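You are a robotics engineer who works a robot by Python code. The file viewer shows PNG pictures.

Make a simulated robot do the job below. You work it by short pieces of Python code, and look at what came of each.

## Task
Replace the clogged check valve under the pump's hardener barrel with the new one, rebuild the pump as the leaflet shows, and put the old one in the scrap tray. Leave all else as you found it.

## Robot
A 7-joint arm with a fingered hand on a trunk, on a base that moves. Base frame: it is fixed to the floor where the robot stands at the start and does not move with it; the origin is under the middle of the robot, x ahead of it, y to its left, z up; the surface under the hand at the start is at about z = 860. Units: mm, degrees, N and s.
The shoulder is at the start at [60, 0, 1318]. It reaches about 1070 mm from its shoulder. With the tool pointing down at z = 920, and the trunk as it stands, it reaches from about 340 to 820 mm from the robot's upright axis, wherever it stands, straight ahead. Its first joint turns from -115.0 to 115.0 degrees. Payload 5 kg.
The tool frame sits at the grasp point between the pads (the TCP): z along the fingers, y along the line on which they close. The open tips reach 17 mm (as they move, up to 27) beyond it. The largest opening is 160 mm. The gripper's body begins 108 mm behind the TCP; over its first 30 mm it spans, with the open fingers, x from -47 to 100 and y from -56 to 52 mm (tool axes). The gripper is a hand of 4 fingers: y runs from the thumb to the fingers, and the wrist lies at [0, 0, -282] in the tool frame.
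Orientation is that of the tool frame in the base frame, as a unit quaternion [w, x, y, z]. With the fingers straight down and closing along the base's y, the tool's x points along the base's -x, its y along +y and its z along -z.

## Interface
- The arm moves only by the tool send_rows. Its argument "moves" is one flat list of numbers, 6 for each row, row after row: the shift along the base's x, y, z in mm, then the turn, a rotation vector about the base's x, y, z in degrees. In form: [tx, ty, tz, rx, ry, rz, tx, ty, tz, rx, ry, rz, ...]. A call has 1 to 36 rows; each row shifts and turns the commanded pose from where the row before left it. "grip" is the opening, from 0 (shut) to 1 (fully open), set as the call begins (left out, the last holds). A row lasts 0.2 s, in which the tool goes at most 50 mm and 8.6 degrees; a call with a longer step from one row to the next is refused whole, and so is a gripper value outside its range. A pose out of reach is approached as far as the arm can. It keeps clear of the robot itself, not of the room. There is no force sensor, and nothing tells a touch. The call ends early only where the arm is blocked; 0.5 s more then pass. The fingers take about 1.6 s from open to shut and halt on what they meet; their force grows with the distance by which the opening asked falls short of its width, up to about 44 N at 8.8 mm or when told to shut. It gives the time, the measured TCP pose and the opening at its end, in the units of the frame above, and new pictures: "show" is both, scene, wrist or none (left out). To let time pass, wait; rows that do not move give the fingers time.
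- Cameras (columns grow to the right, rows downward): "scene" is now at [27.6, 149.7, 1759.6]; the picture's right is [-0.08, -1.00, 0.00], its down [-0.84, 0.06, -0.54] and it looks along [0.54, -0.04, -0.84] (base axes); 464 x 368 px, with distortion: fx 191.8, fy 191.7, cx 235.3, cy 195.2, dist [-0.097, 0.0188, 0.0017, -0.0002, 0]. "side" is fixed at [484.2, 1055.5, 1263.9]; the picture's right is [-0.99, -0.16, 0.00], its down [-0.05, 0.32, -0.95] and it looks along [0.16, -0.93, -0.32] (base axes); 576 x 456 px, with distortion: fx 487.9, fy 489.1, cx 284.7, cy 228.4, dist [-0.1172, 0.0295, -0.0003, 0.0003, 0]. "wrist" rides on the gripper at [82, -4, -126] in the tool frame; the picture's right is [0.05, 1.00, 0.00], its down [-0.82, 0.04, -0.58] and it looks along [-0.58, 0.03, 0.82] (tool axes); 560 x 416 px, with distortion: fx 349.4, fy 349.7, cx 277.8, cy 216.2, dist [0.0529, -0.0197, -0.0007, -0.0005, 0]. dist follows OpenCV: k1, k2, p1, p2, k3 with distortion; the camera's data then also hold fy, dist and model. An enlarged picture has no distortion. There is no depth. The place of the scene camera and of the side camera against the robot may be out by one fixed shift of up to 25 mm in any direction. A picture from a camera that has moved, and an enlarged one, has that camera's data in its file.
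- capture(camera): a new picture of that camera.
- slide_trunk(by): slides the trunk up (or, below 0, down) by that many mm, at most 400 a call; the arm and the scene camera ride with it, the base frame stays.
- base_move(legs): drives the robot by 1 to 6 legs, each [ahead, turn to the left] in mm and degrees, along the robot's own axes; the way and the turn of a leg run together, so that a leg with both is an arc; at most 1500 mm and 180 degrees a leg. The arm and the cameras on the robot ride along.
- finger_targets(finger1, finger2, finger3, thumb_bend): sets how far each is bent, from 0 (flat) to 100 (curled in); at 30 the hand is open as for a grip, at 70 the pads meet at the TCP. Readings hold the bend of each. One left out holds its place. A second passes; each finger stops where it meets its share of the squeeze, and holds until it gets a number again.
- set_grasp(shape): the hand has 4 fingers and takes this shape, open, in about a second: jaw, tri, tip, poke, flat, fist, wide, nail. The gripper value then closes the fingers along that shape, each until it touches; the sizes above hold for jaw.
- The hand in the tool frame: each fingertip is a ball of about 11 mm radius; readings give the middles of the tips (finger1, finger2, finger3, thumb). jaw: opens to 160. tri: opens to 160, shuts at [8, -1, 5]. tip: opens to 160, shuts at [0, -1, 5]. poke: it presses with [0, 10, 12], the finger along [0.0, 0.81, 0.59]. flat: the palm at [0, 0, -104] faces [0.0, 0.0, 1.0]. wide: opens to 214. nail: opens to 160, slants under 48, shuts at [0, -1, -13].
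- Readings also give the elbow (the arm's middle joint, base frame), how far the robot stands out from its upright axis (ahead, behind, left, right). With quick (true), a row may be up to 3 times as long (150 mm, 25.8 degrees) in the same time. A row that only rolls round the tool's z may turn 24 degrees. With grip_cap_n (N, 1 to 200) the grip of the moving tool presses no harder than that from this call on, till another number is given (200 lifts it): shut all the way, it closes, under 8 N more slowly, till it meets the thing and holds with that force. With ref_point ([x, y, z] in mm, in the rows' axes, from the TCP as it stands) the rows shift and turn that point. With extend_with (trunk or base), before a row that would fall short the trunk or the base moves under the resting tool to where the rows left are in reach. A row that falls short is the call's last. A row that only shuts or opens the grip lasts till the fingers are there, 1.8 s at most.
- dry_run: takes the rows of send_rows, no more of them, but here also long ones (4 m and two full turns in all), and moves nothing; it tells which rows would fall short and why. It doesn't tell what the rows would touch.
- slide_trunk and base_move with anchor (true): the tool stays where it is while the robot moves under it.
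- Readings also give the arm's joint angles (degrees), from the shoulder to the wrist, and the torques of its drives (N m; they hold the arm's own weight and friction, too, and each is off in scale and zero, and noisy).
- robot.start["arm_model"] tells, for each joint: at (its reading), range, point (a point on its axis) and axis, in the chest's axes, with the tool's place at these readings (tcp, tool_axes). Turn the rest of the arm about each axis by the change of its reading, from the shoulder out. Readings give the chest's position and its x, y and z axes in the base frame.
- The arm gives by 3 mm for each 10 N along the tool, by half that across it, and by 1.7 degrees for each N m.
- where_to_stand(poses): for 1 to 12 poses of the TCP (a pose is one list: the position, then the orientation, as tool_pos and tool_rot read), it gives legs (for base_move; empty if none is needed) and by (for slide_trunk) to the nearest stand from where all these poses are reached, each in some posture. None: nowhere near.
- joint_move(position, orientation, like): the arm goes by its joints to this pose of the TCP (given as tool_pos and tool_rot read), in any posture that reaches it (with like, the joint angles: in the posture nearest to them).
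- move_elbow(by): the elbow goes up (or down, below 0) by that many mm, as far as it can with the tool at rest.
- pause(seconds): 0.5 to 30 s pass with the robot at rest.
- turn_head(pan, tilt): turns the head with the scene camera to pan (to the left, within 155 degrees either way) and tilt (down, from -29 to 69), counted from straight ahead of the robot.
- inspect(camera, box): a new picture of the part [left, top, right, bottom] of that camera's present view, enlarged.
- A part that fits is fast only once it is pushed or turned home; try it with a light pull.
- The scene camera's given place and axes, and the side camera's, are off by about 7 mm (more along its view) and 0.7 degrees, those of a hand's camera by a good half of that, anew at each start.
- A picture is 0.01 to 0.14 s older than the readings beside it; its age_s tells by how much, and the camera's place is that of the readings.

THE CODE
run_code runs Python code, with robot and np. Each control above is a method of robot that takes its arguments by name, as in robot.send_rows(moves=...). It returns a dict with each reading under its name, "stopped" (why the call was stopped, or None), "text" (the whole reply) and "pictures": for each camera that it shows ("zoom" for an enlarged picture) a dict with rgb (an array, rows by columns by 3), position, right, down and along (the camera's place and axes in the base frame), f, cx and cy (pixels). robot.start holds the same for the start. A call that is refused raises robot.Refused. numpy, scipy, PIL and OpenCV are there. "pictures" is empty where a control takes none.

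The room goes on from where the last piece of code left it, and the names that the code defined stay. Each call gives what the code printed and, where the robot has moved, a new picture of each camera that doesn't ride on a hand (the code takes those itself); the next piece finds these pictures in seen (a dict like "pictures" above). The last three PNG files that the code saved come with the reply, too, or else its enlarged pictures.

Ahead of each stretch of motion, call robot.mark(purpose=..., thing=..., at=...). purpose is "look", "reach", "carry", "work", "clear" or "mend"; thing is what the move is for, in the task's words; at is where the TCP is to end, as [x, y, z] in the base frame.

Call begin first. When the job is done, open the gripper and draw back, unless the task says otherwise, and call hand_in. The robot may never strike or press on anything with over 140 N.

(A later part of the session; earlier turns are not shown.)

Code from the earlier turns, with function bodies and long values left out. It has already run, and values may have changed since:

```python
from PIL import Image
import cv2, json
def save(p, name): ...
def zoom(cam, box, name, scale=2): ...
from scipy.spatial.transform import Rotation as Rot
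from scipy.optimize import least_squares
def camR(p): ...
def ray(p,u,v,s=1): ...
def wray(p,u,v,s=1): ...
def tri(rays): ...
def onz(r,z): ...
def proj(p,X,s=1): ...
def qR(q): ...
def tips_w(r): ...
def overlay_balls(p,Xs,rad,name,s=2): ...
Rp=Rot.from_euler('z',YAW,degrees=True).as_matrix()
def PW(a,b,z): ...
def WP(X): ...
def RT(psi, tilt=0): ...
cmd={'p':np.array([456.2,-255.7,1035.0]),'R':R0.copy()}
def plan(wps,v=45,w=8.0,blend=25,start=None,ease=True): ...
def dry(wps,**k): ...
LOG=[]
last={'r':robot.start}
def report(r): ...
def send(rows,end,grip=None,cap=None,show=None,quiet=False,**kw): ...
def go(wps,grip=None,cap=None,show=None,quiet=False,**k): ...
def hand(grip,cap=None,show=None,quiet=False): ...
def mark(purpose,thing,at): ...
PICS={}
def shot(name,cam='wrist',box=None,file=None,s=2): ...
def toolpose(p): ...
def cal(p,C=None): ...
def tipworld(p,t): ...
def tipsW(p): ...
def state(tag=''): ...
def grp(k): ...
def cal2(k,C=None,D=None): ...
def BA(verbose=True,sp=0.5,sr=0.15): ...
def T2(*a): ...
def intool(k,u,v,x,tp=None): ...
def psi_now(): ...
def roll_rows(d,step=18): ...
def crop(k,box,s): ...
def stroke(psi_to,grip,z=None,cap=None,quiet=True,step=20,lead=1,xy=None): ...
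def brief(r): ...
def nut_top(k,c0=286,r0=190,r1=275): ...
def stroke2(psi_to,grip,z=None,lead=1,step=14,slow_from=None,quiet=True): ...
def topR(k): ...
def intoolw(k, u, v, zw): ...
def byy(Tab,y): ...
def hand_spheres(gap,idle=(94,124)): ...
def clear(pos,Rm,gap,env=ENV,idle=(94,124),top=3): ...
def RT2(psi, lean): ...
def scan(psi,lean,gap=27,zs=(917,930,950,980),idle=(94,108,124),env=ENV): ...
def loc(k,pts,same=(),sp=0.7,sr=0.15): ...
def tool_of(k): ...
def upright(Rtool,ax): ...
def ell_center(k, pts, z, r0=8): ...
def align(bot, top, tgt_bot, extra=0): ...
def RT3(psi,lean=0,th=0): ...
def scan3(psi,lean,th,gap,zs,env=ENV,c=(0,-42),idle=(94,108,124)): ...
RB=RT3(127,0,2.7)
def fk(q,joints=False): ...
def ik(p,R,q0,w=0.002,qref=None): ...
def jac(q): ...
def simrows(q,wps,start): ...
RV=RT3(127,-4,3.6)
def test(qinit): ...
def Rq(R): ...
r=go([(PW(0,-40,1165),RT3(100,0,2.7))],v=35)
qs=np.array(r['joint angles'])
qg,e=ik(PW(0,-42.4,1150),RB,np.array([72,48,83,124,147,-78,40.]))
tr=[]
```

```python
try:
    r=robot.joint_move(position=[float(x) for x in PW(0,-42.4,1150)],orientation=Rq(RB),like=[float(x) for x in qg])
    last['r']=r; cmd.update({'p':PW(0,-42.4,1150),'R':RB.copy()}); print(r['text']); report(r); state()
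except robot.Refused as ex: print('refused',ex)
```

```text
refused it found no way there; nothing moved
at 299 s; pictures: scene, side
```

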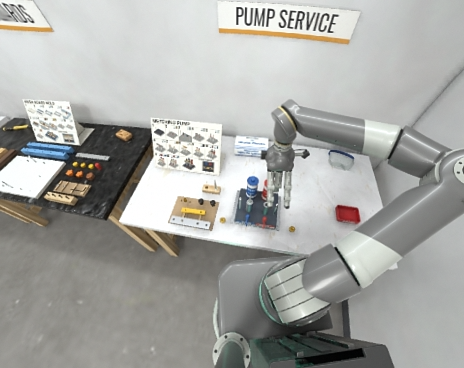

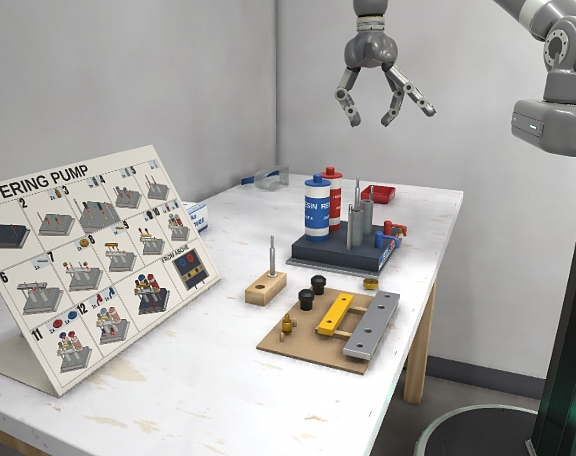

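```python
qm=(qs+qg)/2; qm[5]=-12; pm,Rm_=fk(qm); print(qm,pm)
try:
    r=robot.joint_move(position=[float(x) for x in pm],orientation=Rq(Rm_),like=[float(x) for x in qm]); last['r']=r; cmd.update({'p':pm,'R':Rm_}); print(r['time'],r['joint angles'],r['stopped'])
    r=robot.joint_move(position=[float(x) for x in PW(0,-42.4,1130)],orientation=Rq(RB),like=[69.6,44.8,80.1,124.3,148.3,-73.7,38.])
    last['r']=r; cmd.update({'p':PW(0,-42.4,1130),'R':RB.copy()}); print(r['text']); report(r); state()
except robot.Refused as ex: print('refused',ex)
```

```text
[ 72.6  53.3  89.4 123.   30.7 -12.  -58.4] [ 705.8  104.7 1348.4]
303.0 [72.6, 53.0, 89.1, 122.9, 27.8, -11.5, -55.6] None
time: 307.4
tool_pos: [471.3, -48.0, 1130.9]
tool_rot: [0.018, 0.831, -0.556, -0.013]
finger_gap: 40.9
shape: tip
bend: [1.0, 59.0, 2.0, 60.0]
fingertips: [[30.5, 125.0, -14.5], [0.3, 32.1, 6.8], [-29.7, 123.8, -15.6], [0.5, -34.0, 5.0]]
joint angles: [68.9, 42.0, 78.1, 124.4, 149.7, -70.8, 35.0]
joint torques: [0.15, -15.29, 8.1, -5.25, 0.25, -0.25, 0.32]
elbow: [192.3, -229.7, 1598.4]
trunk travel left (down, up): [-927.0, 63.0]
robot x, y, heading: [-1.3, 2.3, -0.0]
stands out: [556.0, 302.0, 345.0, 345.0]
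chest position: [0.8, 0.5, 1317.8]
chest axes: [[1.0, 0.0, -0.0001], [0.0, 1.0, 0.0002], [0.0001, -0.0002, 1.0]]
head pan, tilt: [-4.4, 57.1]
t 307.4 stop None pump [   1.6  -42.5 1130.9] err(pump) [ 1.6 -0.1  0.9] rot [0.17, -0.07, 0.03] gap 40.9
  tips [[30.5, 125.0, -14.5], [0.3, 32.1, 6.8], [-29.7, 123.8, -15.6], [0.5, -34.0, 5.0]] bend [1.0, 59.0, 2.0, 60.0]
  q [68.9, 42.0, 78.1, 124.4, 149.7, -70.8, 35.0] tau [0.15, -15.29, 8.1, -5.25, 0.25, -0.25, 0.32]
 cam-derived TCP [   0.7  -41.9 1130.7] err [0.7 0.5 0.7] rot [-0.04, -0.12, 0.05]
at 307 s; pictures: scene, side
```

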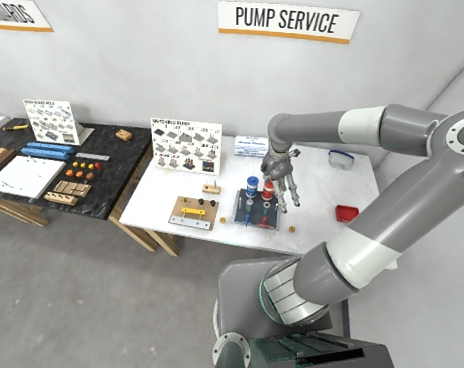

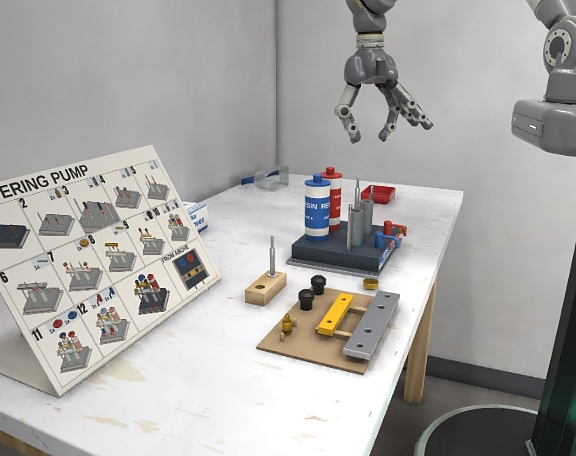

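```python
_send=send
def send(rows,end,grip=None,cap=None,show=None,quiet=False,**kw):
    r=_send(rows,end,grip,cap,show,quiet,**kw)
    if 'out of reach' in r['text'] or 'blocked' in r['text']:
        print(r['text']); raise RuntimeError('row fell short')
    return r
mark('reach','hardener barrel of the pump',PW(0,-42.4,970))
go([(PW(-0.5,-42.6,1030),None,35),(PW(-0.5,-42.6,996),None,20)],blend=5); state()
shot('b0',file='a.png'); shot('b0s','side',[295,130,415,250],'b.png');
```

```text
t 309.0 stop None pump [  1.7 -42.3 994.7] err(pump) [ 2.2  0.3 -1.3] rot [0.17, -0.07, 0.19] gap 40.9
  tips [[30.5, 125.0, -14.5], [0.3, 32.1, 6.8], [-29.7, 123.8, -15.6], [0.5, -34.0, 5.0]] bend [1.0, 59.0, 2.0, 60.0]
  q [57.4, 54.3, 60.5, 125.6, 126.4, -59.2, 43.5] tau [0.1, -20.24, 8.97, -2.4, 0.12, -0.07, 0.39]
 cam-derived TCP [  1.8 -42.8 994.4] err [ 2.3 -0.2 -1.6] rot [0.0, -0.13, 0.25]
at 309 s; pictures: scene, side, a.png, b.png
```

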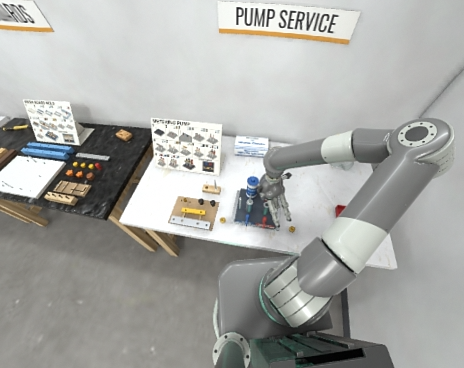

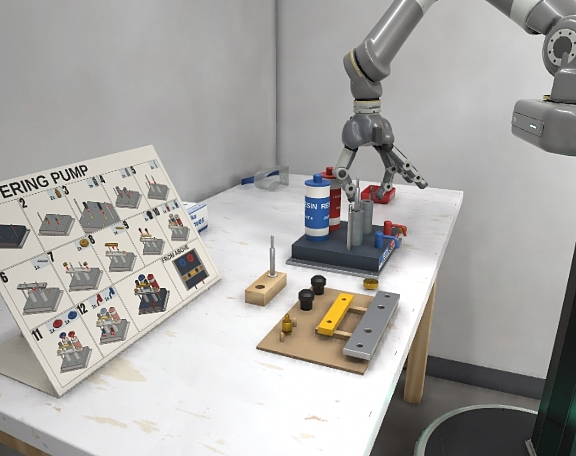

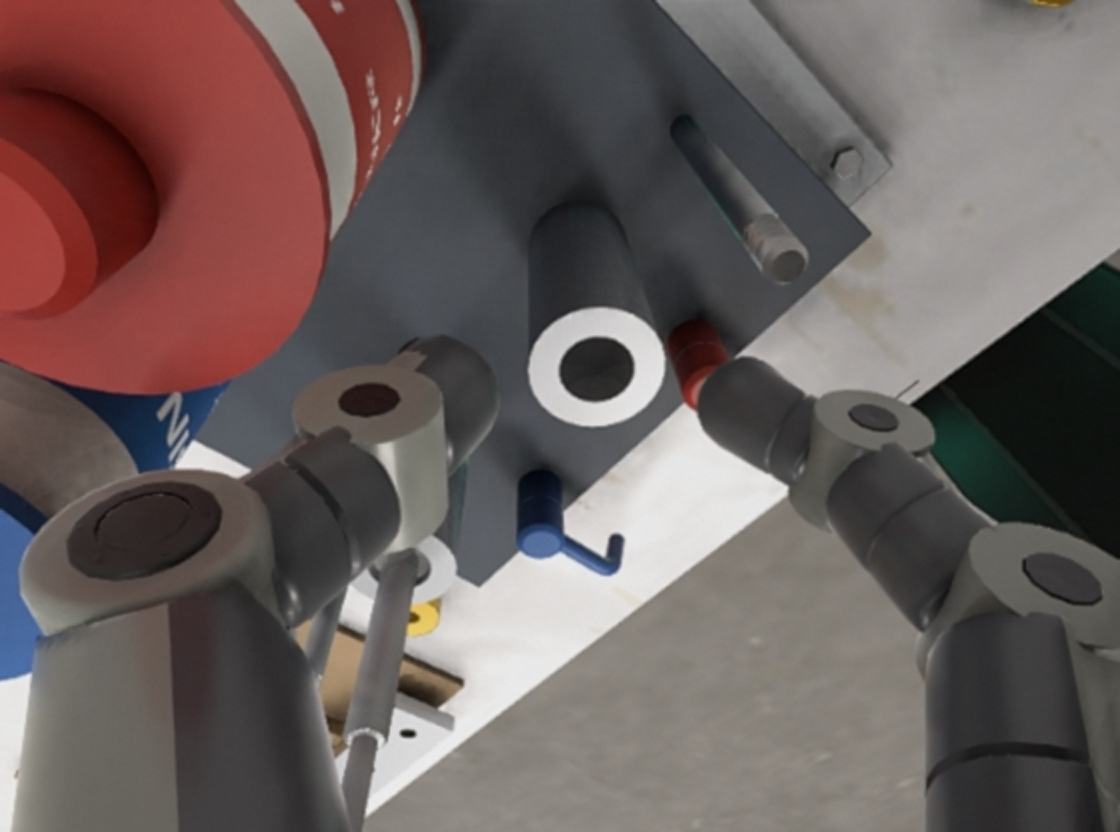

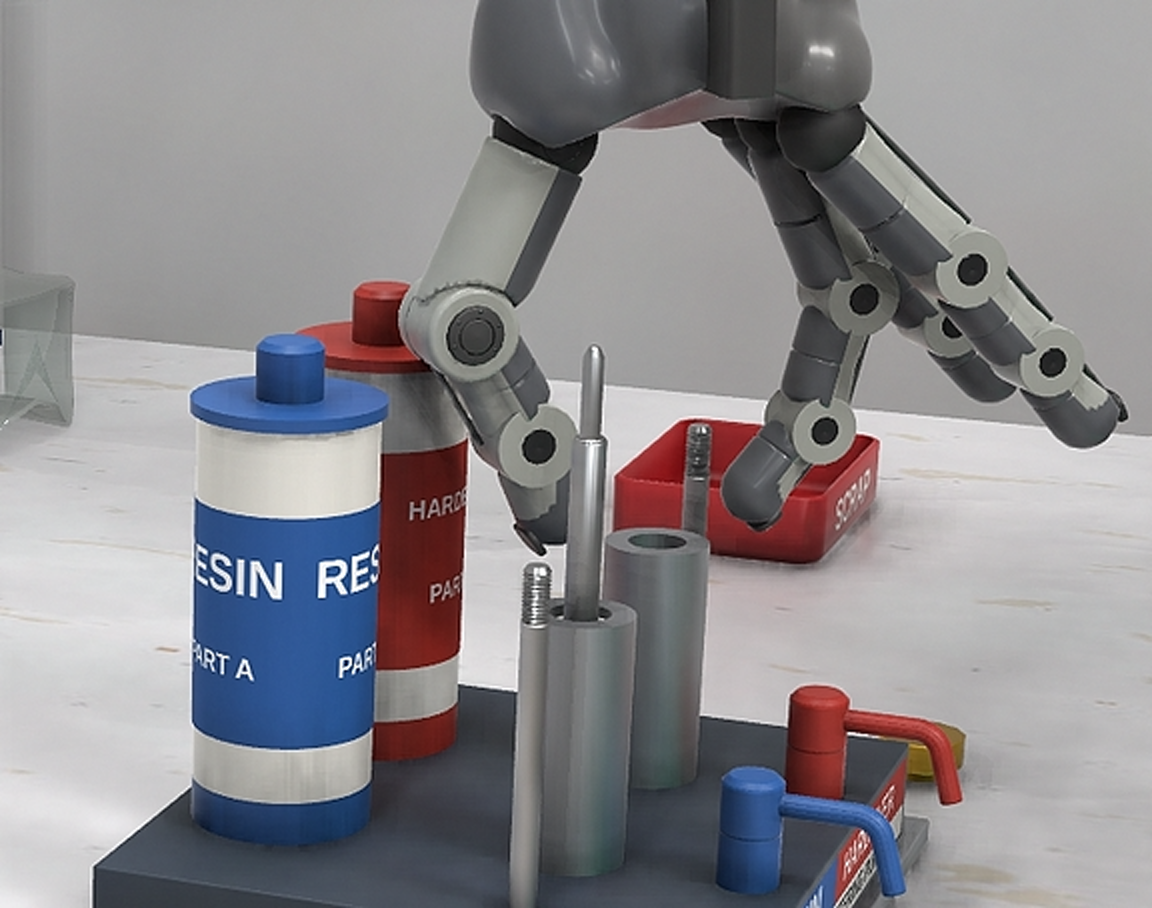

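```python
loc('b0',[('barR0',597,368),('nutR',787,264),('spB',540,541),('boltFR',847,163)])
tp,Rm=tool_of('b0'); err=tp-cmd['p']; print('tool',WP(tp),'err',Rp.T@err)
PC=np.array([0,-1.0,4.8])
tg=PW(0.1,-42.4,965)-RB@PC-err*np.array([0.7,0.7,0.3]); print(WP(tg))
go([(tg,None)],v=10); state()
shot('b1','wrist',[200,100,440,280],'a.png')
```

```text
loc b0 [-0.33, 1.4, 0.72] [0.21, 0.18, -0.07] res [0.27, -0.36, -0.26, 0.1, -0.12, 0.37, 0.02, 0.08]
tool [  1.4 -41.4 995.1] err [ 1.9  1.2 -0.9]
[ -1.9 -43.7 970.1]
t 310.3 stop None pump [ -0.7 -42.8 969.6] err(pump) [ 1.1  0.9 -0.5] rot [0.17, -0.07, 0.19] gap 40.9
  tips [[30.5, 125.0, -14.5], [0.3, 32.1, 6.8], [-29.7, 123.8, -15.6], [0.5, -34.0, 5.0]] bend [1.0, 59.0, 2.0, 60.0]
  q [55.9, 56.9, 57.8, 125.6, 121.7, -57.5, 45.7] tau [-0.95, -20.26, 8.14, -2.3, 0.19, -0.27, 0.35]
 cam-derived TCP [ -1.  -42.5 969. ] err [ 0.9  1.2 -1.1] rot [-0.11, -0.15, 0.21]
at 310 s; pictures: scene, side, a.png
```

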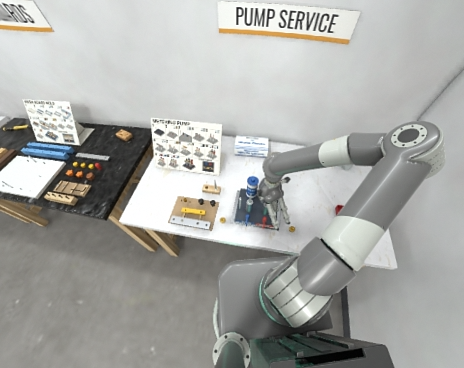

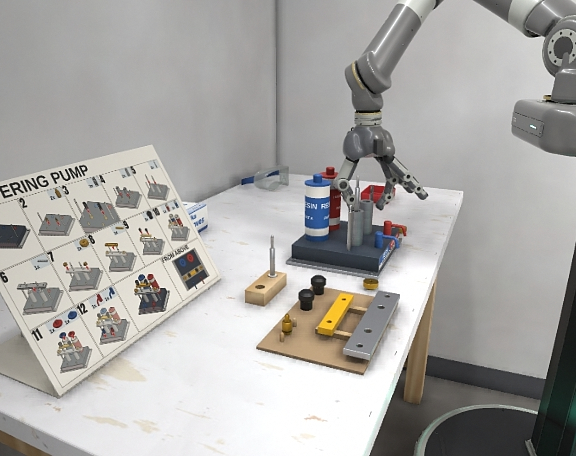

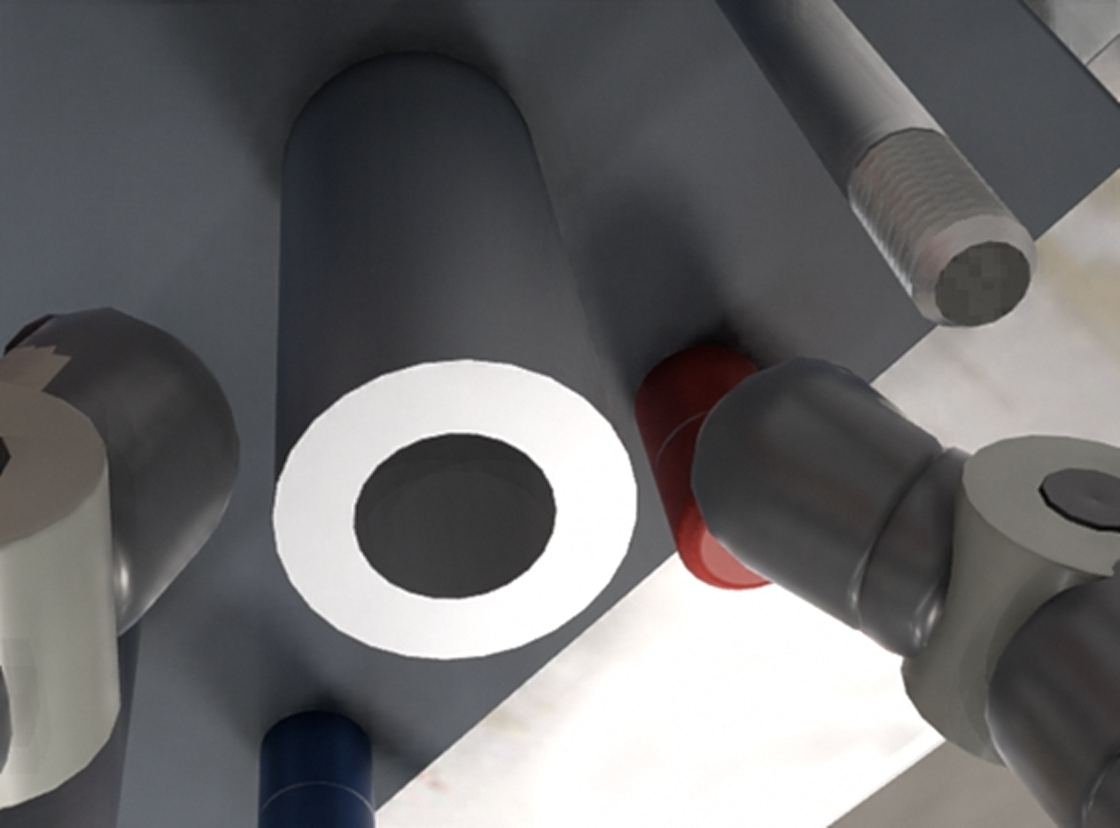

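```python
def tool_pt(k,u,v,zw):
    p=PICS[k]; tp,Rm=toolpose(p); return Rm.T@(onz(wray(cal(p),u,v,2),zw)-tp)
c=tool_pt('b1',455,518,974.4); print(c, 'at pinch height',c+RB.T@np.array([0,0,-9.5]))
hand(0.165); hand(0.165,quiet=True)
shot('b2','wrist',[200,100,440,280],'a.png')
BAR_grasp=dict(cmd)
mark('carry','hardener barrel of the pump',PW(-45,232,936))
go([(cmd['p']+[0,0,28],None)],v=5); state()
shot('b3','wrist',[200,60,440,280],'b.png'); shot('b3s','side',[330,180,410,250],'c.png');
```

```text
[ 1.3 -1.3 -5.4] at pinch height [ 1.3 -1.8  4.1]
t 311.4 stop None pump [ -0.6 -42.9 969.3] err(pump) [ 1.3  0.8 -0.8] rot [0.17, -0.07, 0.19] gap 28.1
  tips [[30.9, 114.1, -5.3], [-0.3, 22.2, 4.8], [-29.7, 114.5, -5.8], [-0.3, -26.2, 2.7]] bend [11.0, 65.0, 11.0, 63.0]
  q [55.9, 56.9, 57.7, 125.6, 121.7, -57.5, 45.7] tau [-0.35, -21.51, 8.53, -2.29, 0.15, -0.28, 0.43]
t 314.0 stop None pump [ -2.8 -43.4 999.6] err(pump) [-0.9  0.3  1.5] rot [0.17, -0.07, 0.19] gap 26.9
  tips [[30.1, 94.7, 3.9], [-0.6, 22.7, 6.1], [-30.4, 95.8, 3.8], [0.0, -26.5, 3.1]] bend [26.0, 64.0, 26.0, 63.0]
  q [57.9, 53.3, 61.0, 126.2, 127.0, -58.9, 43.1] tau [-0.69, -19.64, 8.45, -2.65, 0.11, -0.22, 0.41]
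 cam-derived TCP [ -0.5 -41.9 999.3] err [1.4 1.8 1.2] rot [0.05, -0.23, 0.3]
at 314 s; pictures: scene, side, a.png, b.png, c.png
```

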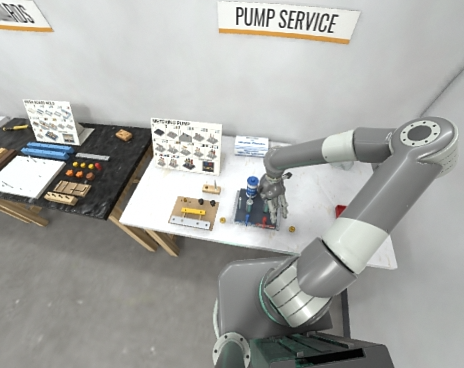

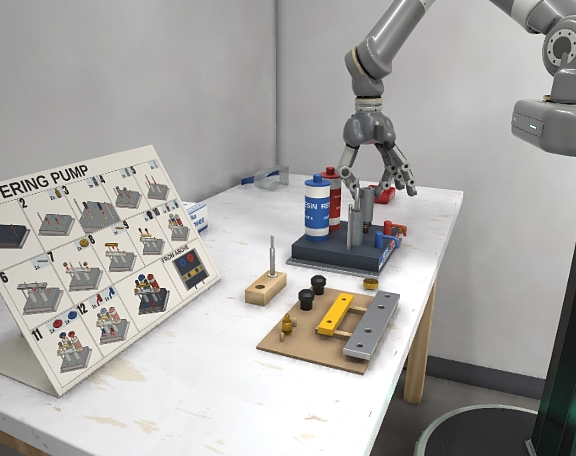

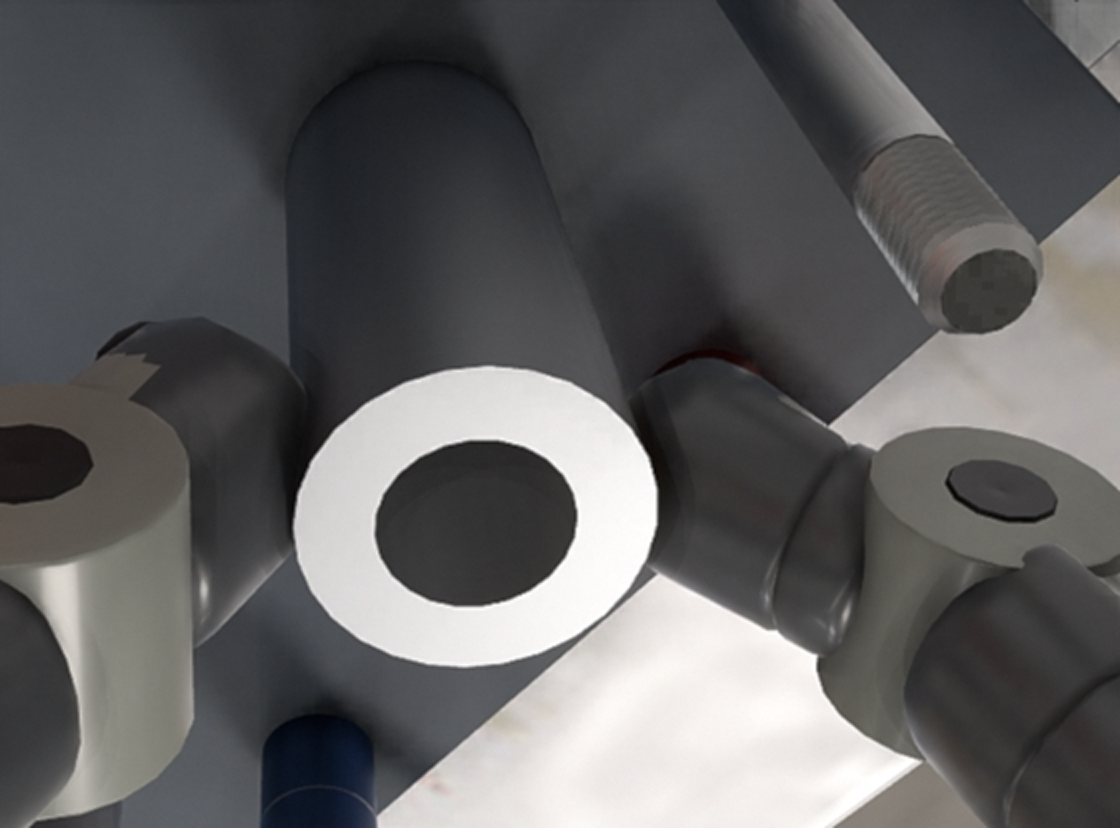

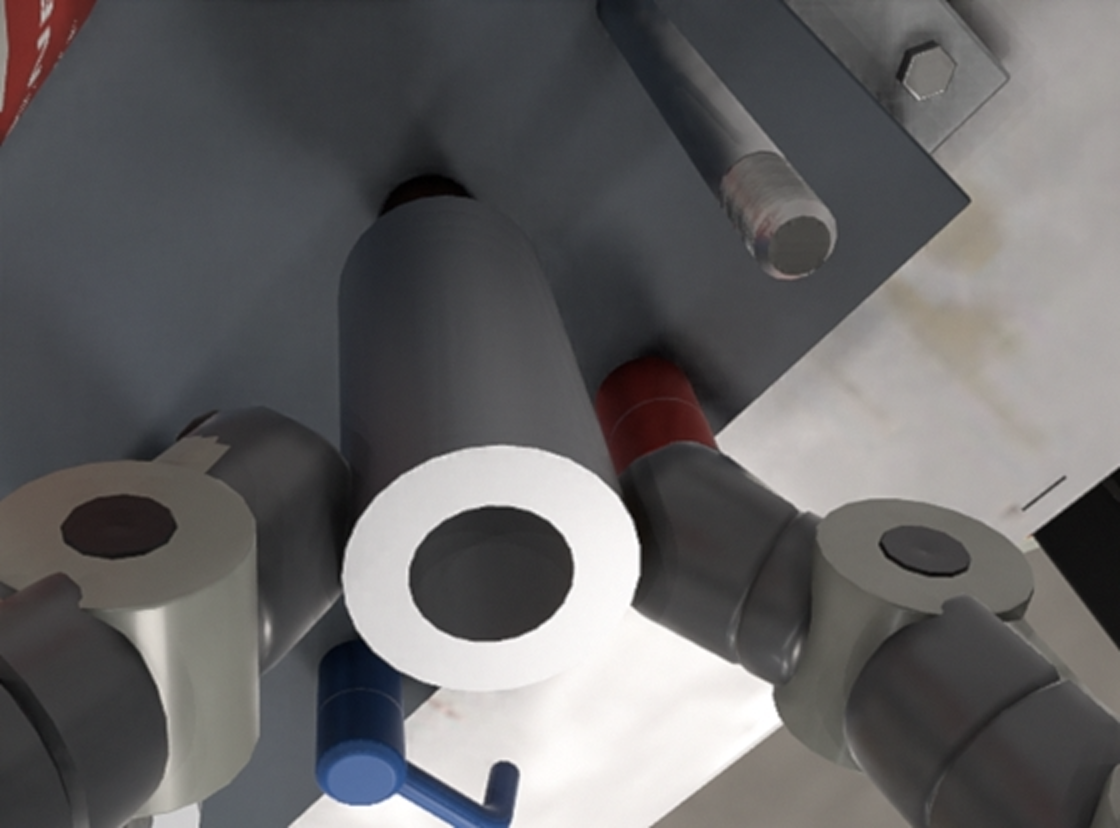

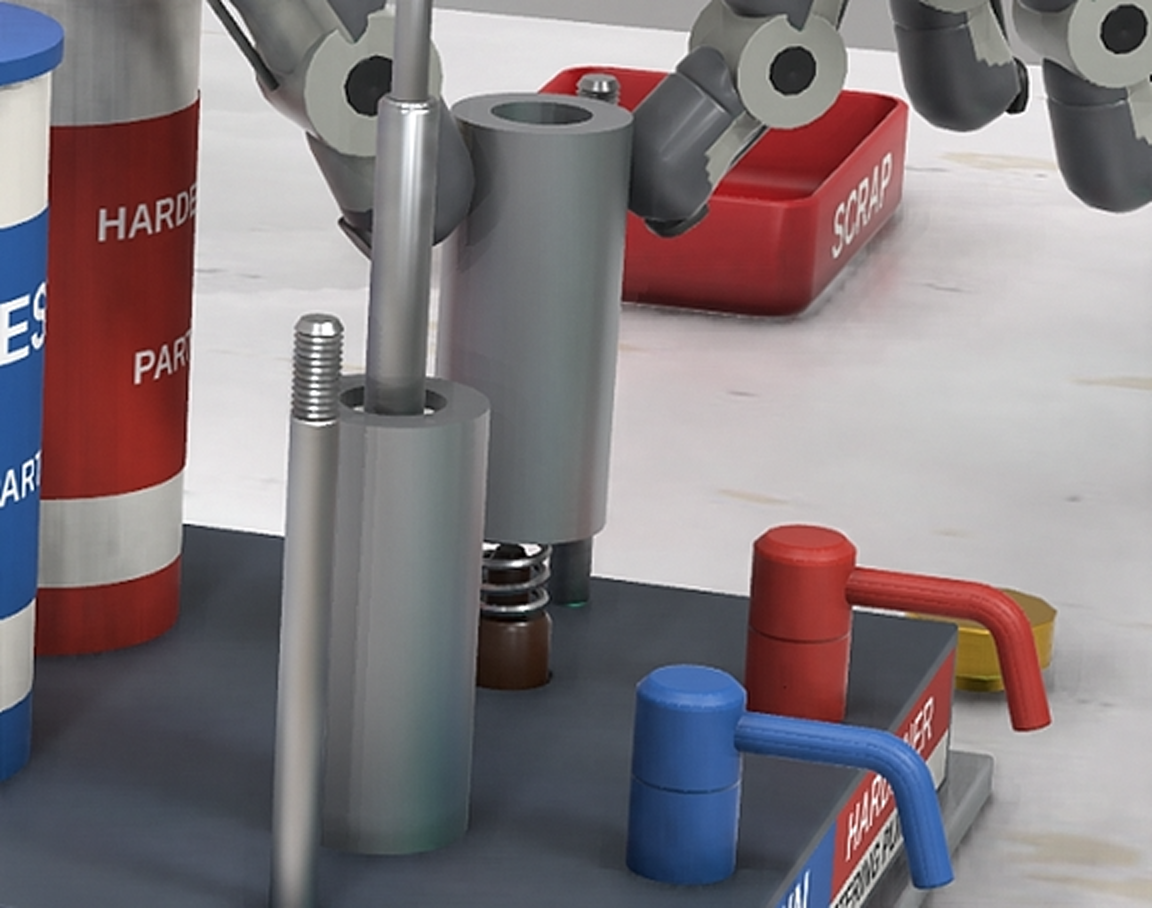

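```python
p=cmd['p'].copy()
go([(p+[0,0,26],None,7),(p+[0,0,75],None,25),(PW(-65,10,1078),None),(PW(-50,215,1050),None),(PW(-45,231,990),None),(PW(-45,231,943),None,22)],blend=[2,30,40,50,20]); state()
shot('b4','wrist',[200,60,440,280],'a.png'); shot('b4s','side',[295,225,395,320],'b.png'); shot('b4c','scene',[228,180,288,230],'c.png');
```

```text
t 317.8 stop None pump [-47.5 232.2 943.4] err(pump) [-2.5  1.2  0.4] rot [0.17, -0.07, 0.19] gap 26.0
  tips [[29.9, 124.1, -15.1], [-0.7, 24.2, 7.1], [-30.4, 123.7, -14.5], [-0.1, -25.8, 3.8]] bend [2.0, 63.0, 3.0, 63.0]
  q [13.7, 62.0, 52.1, 110.0, 128.4, -57.8, 69.6] tau [-0.04, -25.14, 9.33, -2.54, 0.21, -0.09, 0.39]
 cam-derived TCP [-45.5 232.6 944.3] err [-0.5  1.6  1.3] rot [-0.0, -0.22, 0.23]
at 318 s; pictures: scene, side, a.png, b.png, c.png
```

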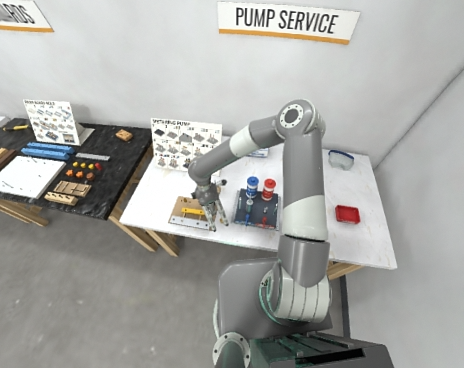

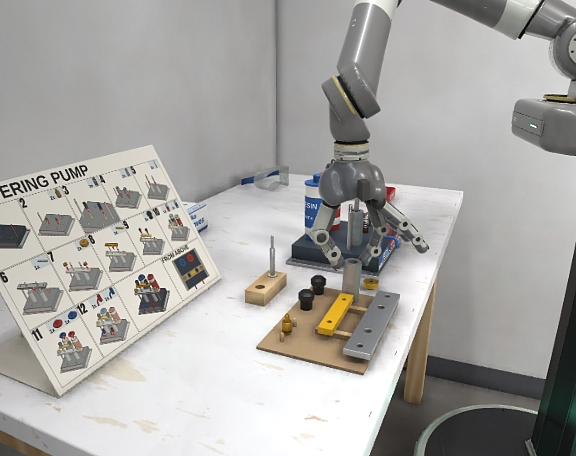

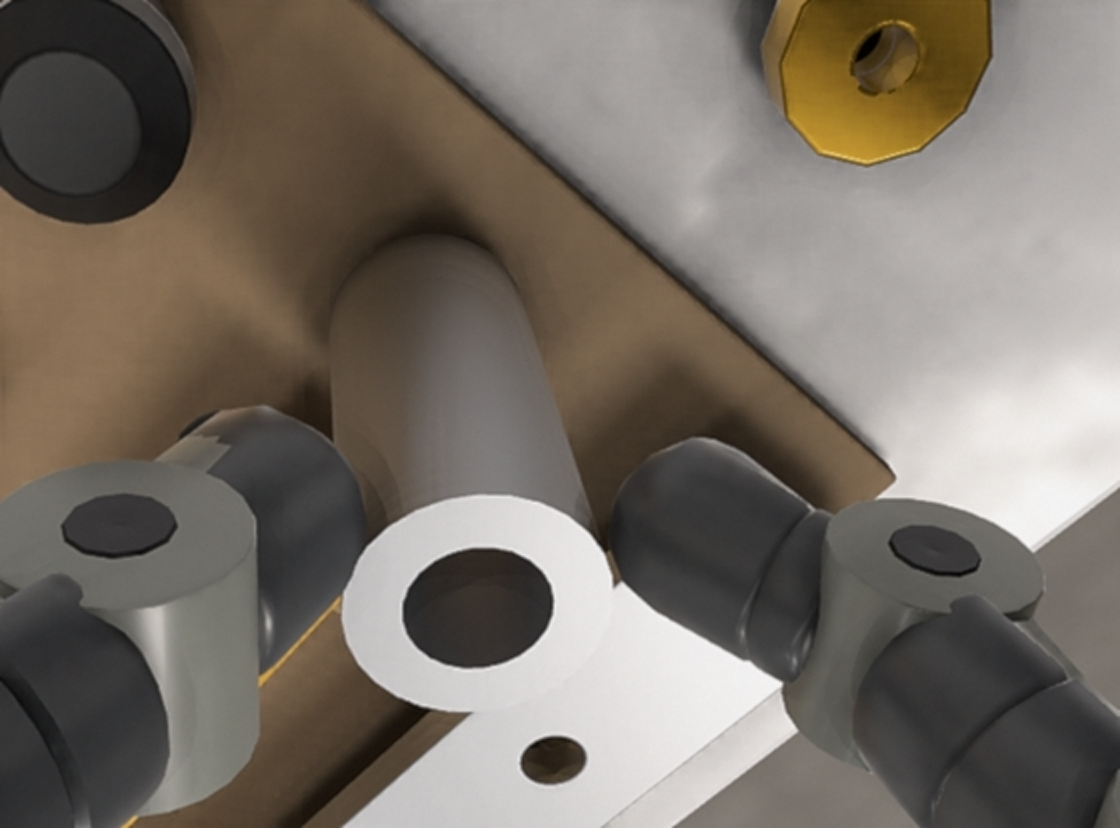

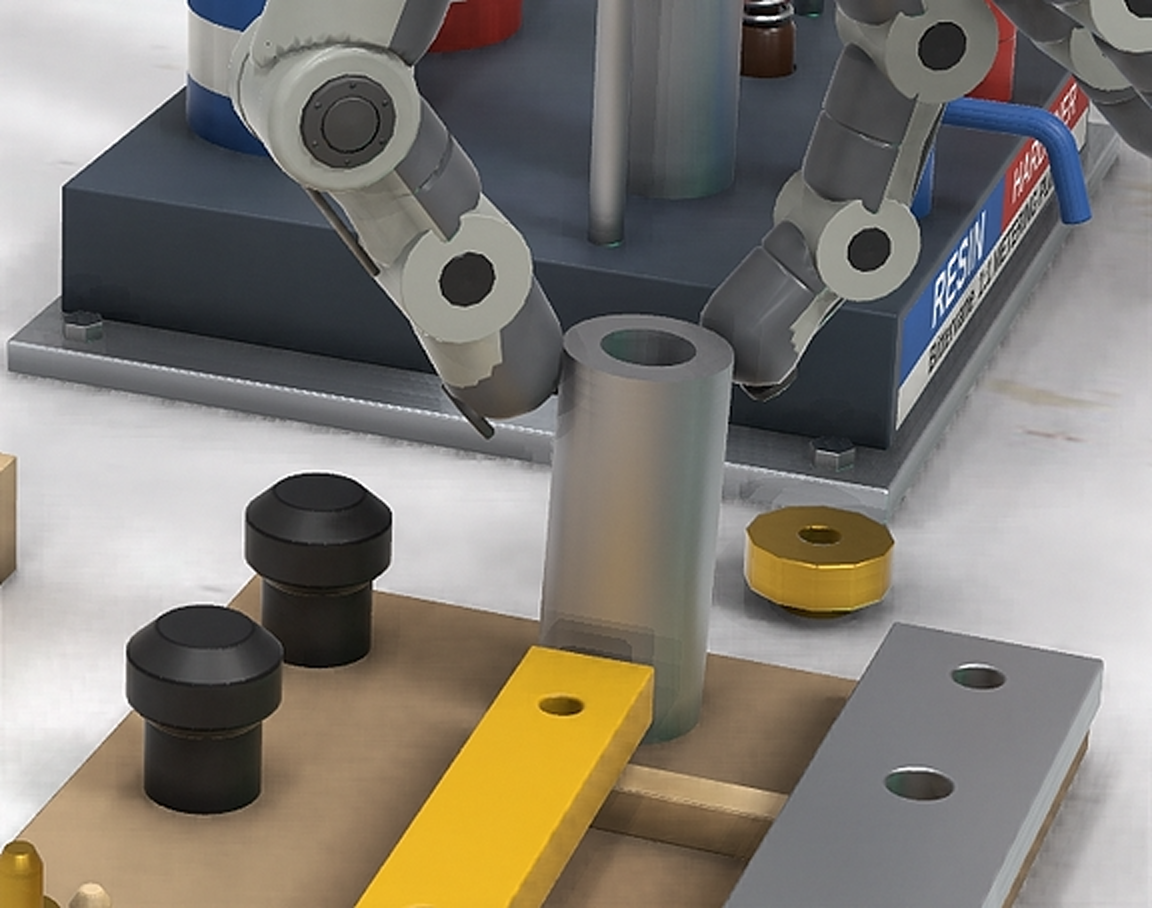

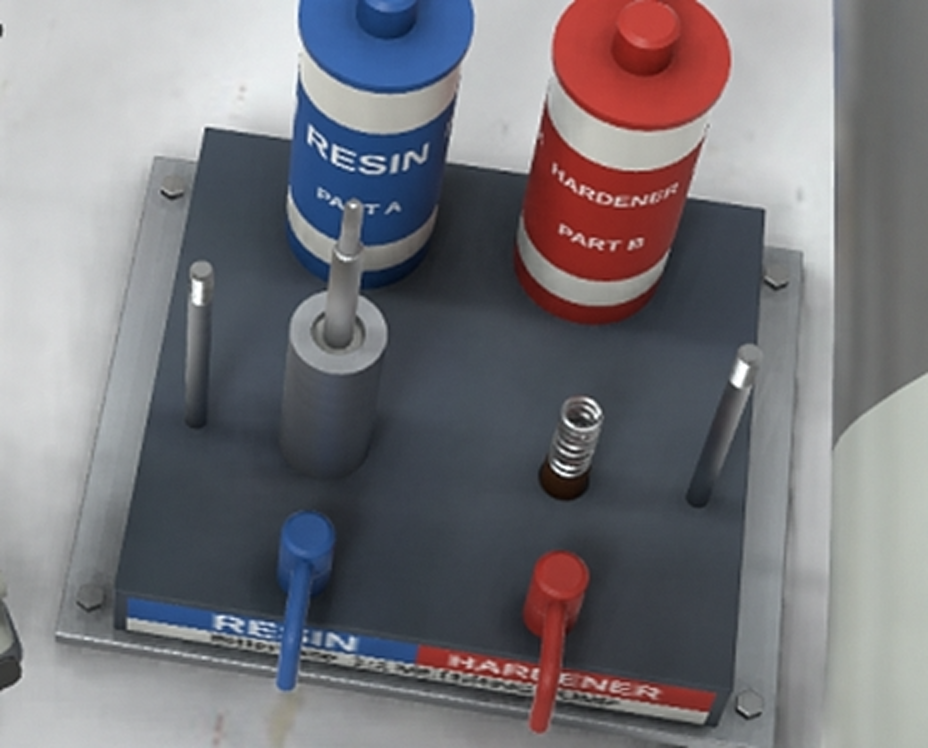

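```python
X,e=T2(('b4',478,608),('b4s',648,346)); print('top',WP(X),e)
def overlay(k,curves,name,s=2):
    p=cal2(k); im=cv2.resize(p['rgb'],None,fx=s,fy=s,interpolation=cv2.INTER_CUBIC).copy()
    for C in curves: cv2.polylines(im,[np.int32(proj(p,C,s)*16)],False,(0,255,0),1,cv2.LINE_AA,4)
    Image.fromarray(im).save(name)
def circ(c,r,ax=(0,0,1.)):
    ax=np.array(ax,float); ax/=np.linalg.norm(ax); a=np.cross(ax,[1,0,0.]); a/=np.linalg.norm(a); b=np.cross(ax,a)
    return np.array([c+r*(np.cos(t)*a+np.sin(t)*b) for t in np.linspace(0,2*np.pi,49)])
cv=[circ(X,15.4),circ(np.r_[X[:2],865.4],15.4)]
shot('b5','wrist',[200,60,440,280]); shot('b5s','side',[295,225,395,320]); shot('b5c','scene',[180,170,240,230],'c.png')
overlay('b5',cv,'a.png'); overlay('b5s',cv,'b.png')
```

```text
top [-51.8 239.8 941.3] [0.2, 0.2]
at 318 s; pictures: c.png, a.png, b.png
```

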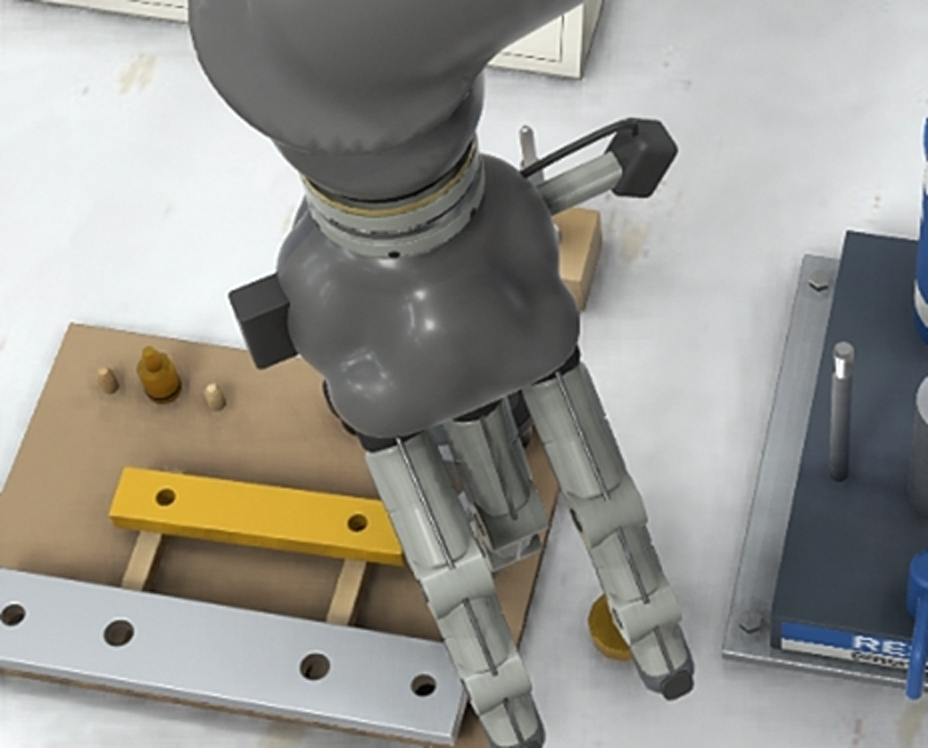

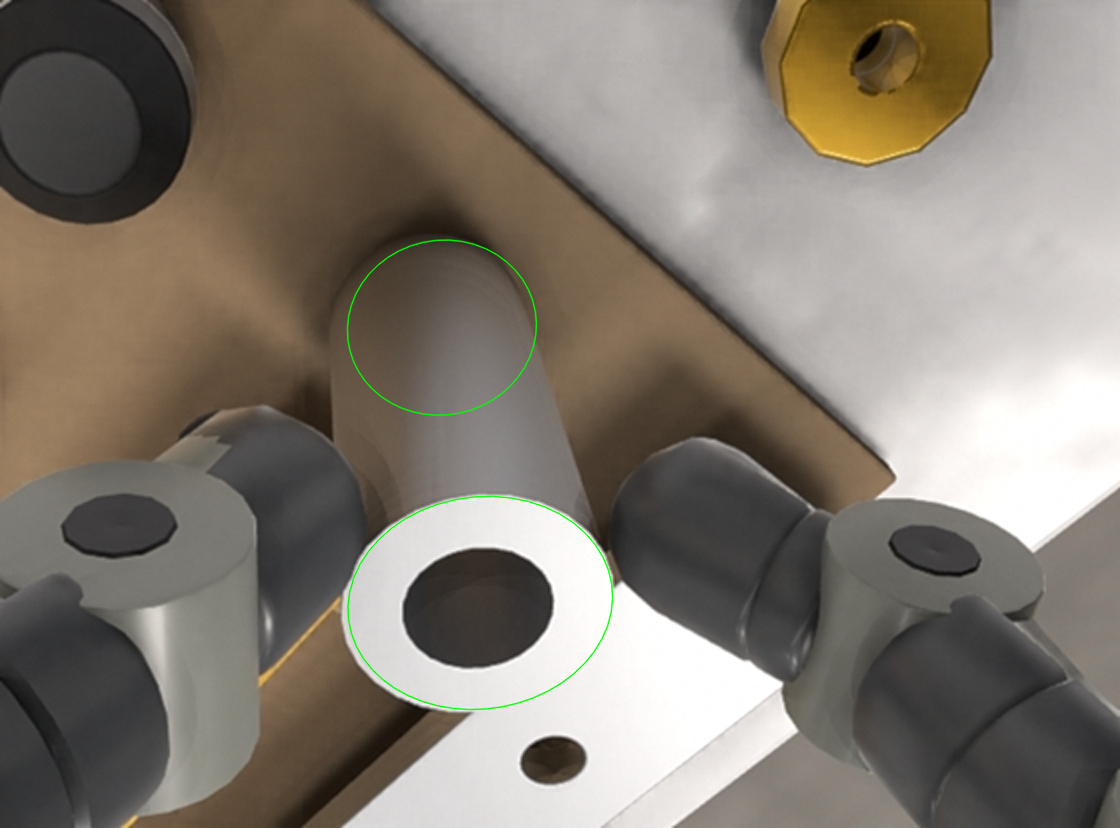

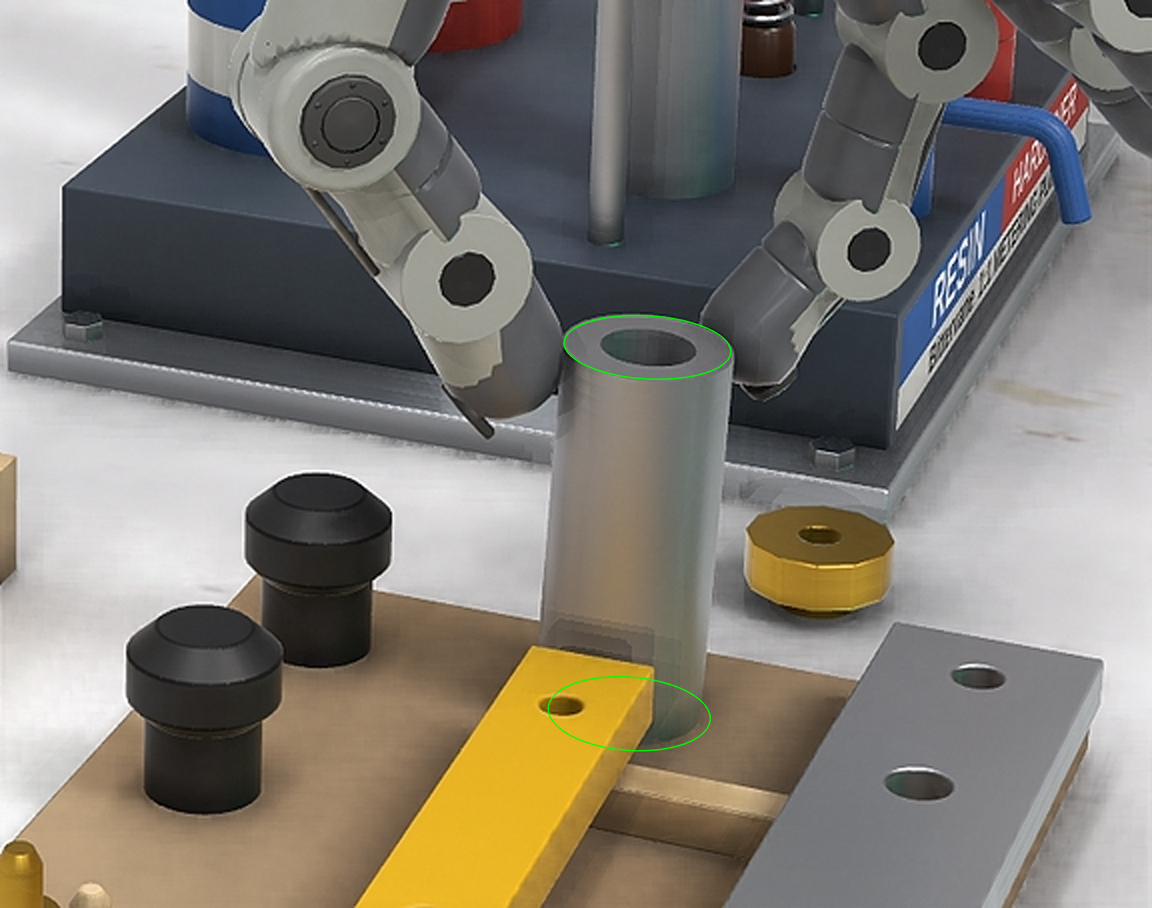

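```python
def fit_circle_tool(k,pts,r,axis_w=(0,0,1.)):
    # centre (tool frame) of a circle of known radius from rim pixels in a wrist picture
    p=PICS[k]; q=cal(p); tp,Rm=toolpose(p); R_=[wray(q,u,v,2) for u,v in pts]; n=np.array(axis_w,float)
    def res(c): return [np.linalg.norm(o+d*((c-o)@n)/(d@n)-c)-r for o,d in R_]
    s=least_squares(res,tp); return Rm.T@(s.x-tp),np.round(s.fun,2).tolist()
print(fit_circle_tool('b1',[(273,515),(637,497),(460,359),(450,659)],15.6))
print(fit_circle_tool('b2',[(293,525),(658,503),(482,366),(470,667)],15.6))
print(fit_circle_tool('b3',[(342,575),(640,557),(497,445),(486,691)],15.6))
print(fit_circle_tool('b5',[(341,612),(613,594),(484,494),(472,713)],15.6))
for c,r in LOG[-5:]: print(r['time'],r['finger_gap'],r['fingertips'][1],r['fingertips'][3],r['joint torques'])
```

```text
(array([ 2.9, -1.5, -7.8]), [-0.03, -0.03, 0.03, 0.02])
(array([ 2.8,  0.2, -8.7]), [-0.05, -0.05, 0.06, 0.05])
(array([ 2.7,  0.3, -7.8]), [-0.05, -0.05, 0.06, 0.05])
(array([-8.3,  0.1,  1.2]), [0.0, 0.0, -0.0, -0.0])
310.3 40.9 [0.3, 32.1, 6.8] [0.5, -34.0, 5.0] [-0.95, -20.26, 8.14, -2.3, 0.19, -0.27, 0.35]
311.4 28.1 [-0.3, 22.2, 4.8] [-0.3, -26.2, 2.7] [-0.35, -21.51, 8.53, -2.29, 0.15, -0.28, 0.43]
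312.1 27.8 [-0.6, 21.9, 6.1] [0.5, -26.4, 3.9] [-0.2, -21.69, 8.31, -1.86, 0.23, -0.29, 0.49]
314.0 26.9 [-0.6, 22.7, 6.1] [0.0, -26.5, 3.1] [-0.69, -19.64, 8.45, -2.65, 0.11, -0.22, 0.41]
317.8 26.0 [-0.7, 24.2, 7.1] [-0.1, -25.8, 3.8] [-0.04, -25.14, 9.33, -2.54, 0.21, -0.09, 0.39]
at 318 s; pictures: none, as the robot has not moved
```

```python
mark('clear','hardener barrel of the pump',cmd['p']+[0,0,60])
hand(0.27)
shot('b6','wrist',[200,60,440,280],'a.png'); shot('b6s','side',[295,225,395,320],'b.png')
RV=RT3(127,-4,3.6)
mark('reach','spring on the hardener valve',PW(0,-42,943))
go([(cmd['p']+[0,0,25],None,15),(cmd['p']+[0,0,80],None,40),(PW(-50,170,1075),None),(PW(-55,0,1078),None),(PW(-1.5,-43.5,1060),RV,35),(PW(-1.5,-43.5,1000),RV,30),(PW(-1.5,-43.5,972),RV,15)],blend=[3,30,50,35,25,5],grip=None); state()
shot('sp0',file='c.png');
```

```text
t 318.8 stop None pump [-47.3 232.1 943.6] err(pump) [-2.3  1.1  0.6] rot [0.17, -0.07, 0.19] gap 43.4
  tips [[30.4, 125.8, -14.3], [-0.4, 32.5, 6.4], [-29.2, 122.8, -13.5], [-0.2, -33.6, 4.1]] bend [2.0, 59.0, 2.0, 59.0]
  q [13.8, 62.0, 52.1, 110.0, 128.3, -57.7, 69.6] tau [-0.65, -24.68, 9.44, -2.65, 0.23, -0.17, 0.41]
t 322.2 stop None pump [ -0.3 -43.4 970.3] err(pump) [ 1.2  0.1 -1.7] rot [0.18, -0.0, -0.07] gap 43.5
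  tips [[30.4, 125.8, -14.3], [-0.4, 32.5, 6.4], [-29.2, 122.8, -13.5], [-0.2, -33.6, 4.1]] bend [2.0, 59.0, 2.0, 59.0]
  q [52.1, 54.6, 55.9, 126.2, 120.3, -58.2, 50.3] tau [-0.22, -21.97, 8.07, -2.06, 0.08, -0.27, 0.42]
 cam-derived TCP [ -0.4 -43.1 971.1] err [ 1.1  0.4 -0.9] rot [0.06, 0.05, -0.01]
at 322 s; pictures: scene, side, a.png, b.png, c.png
```

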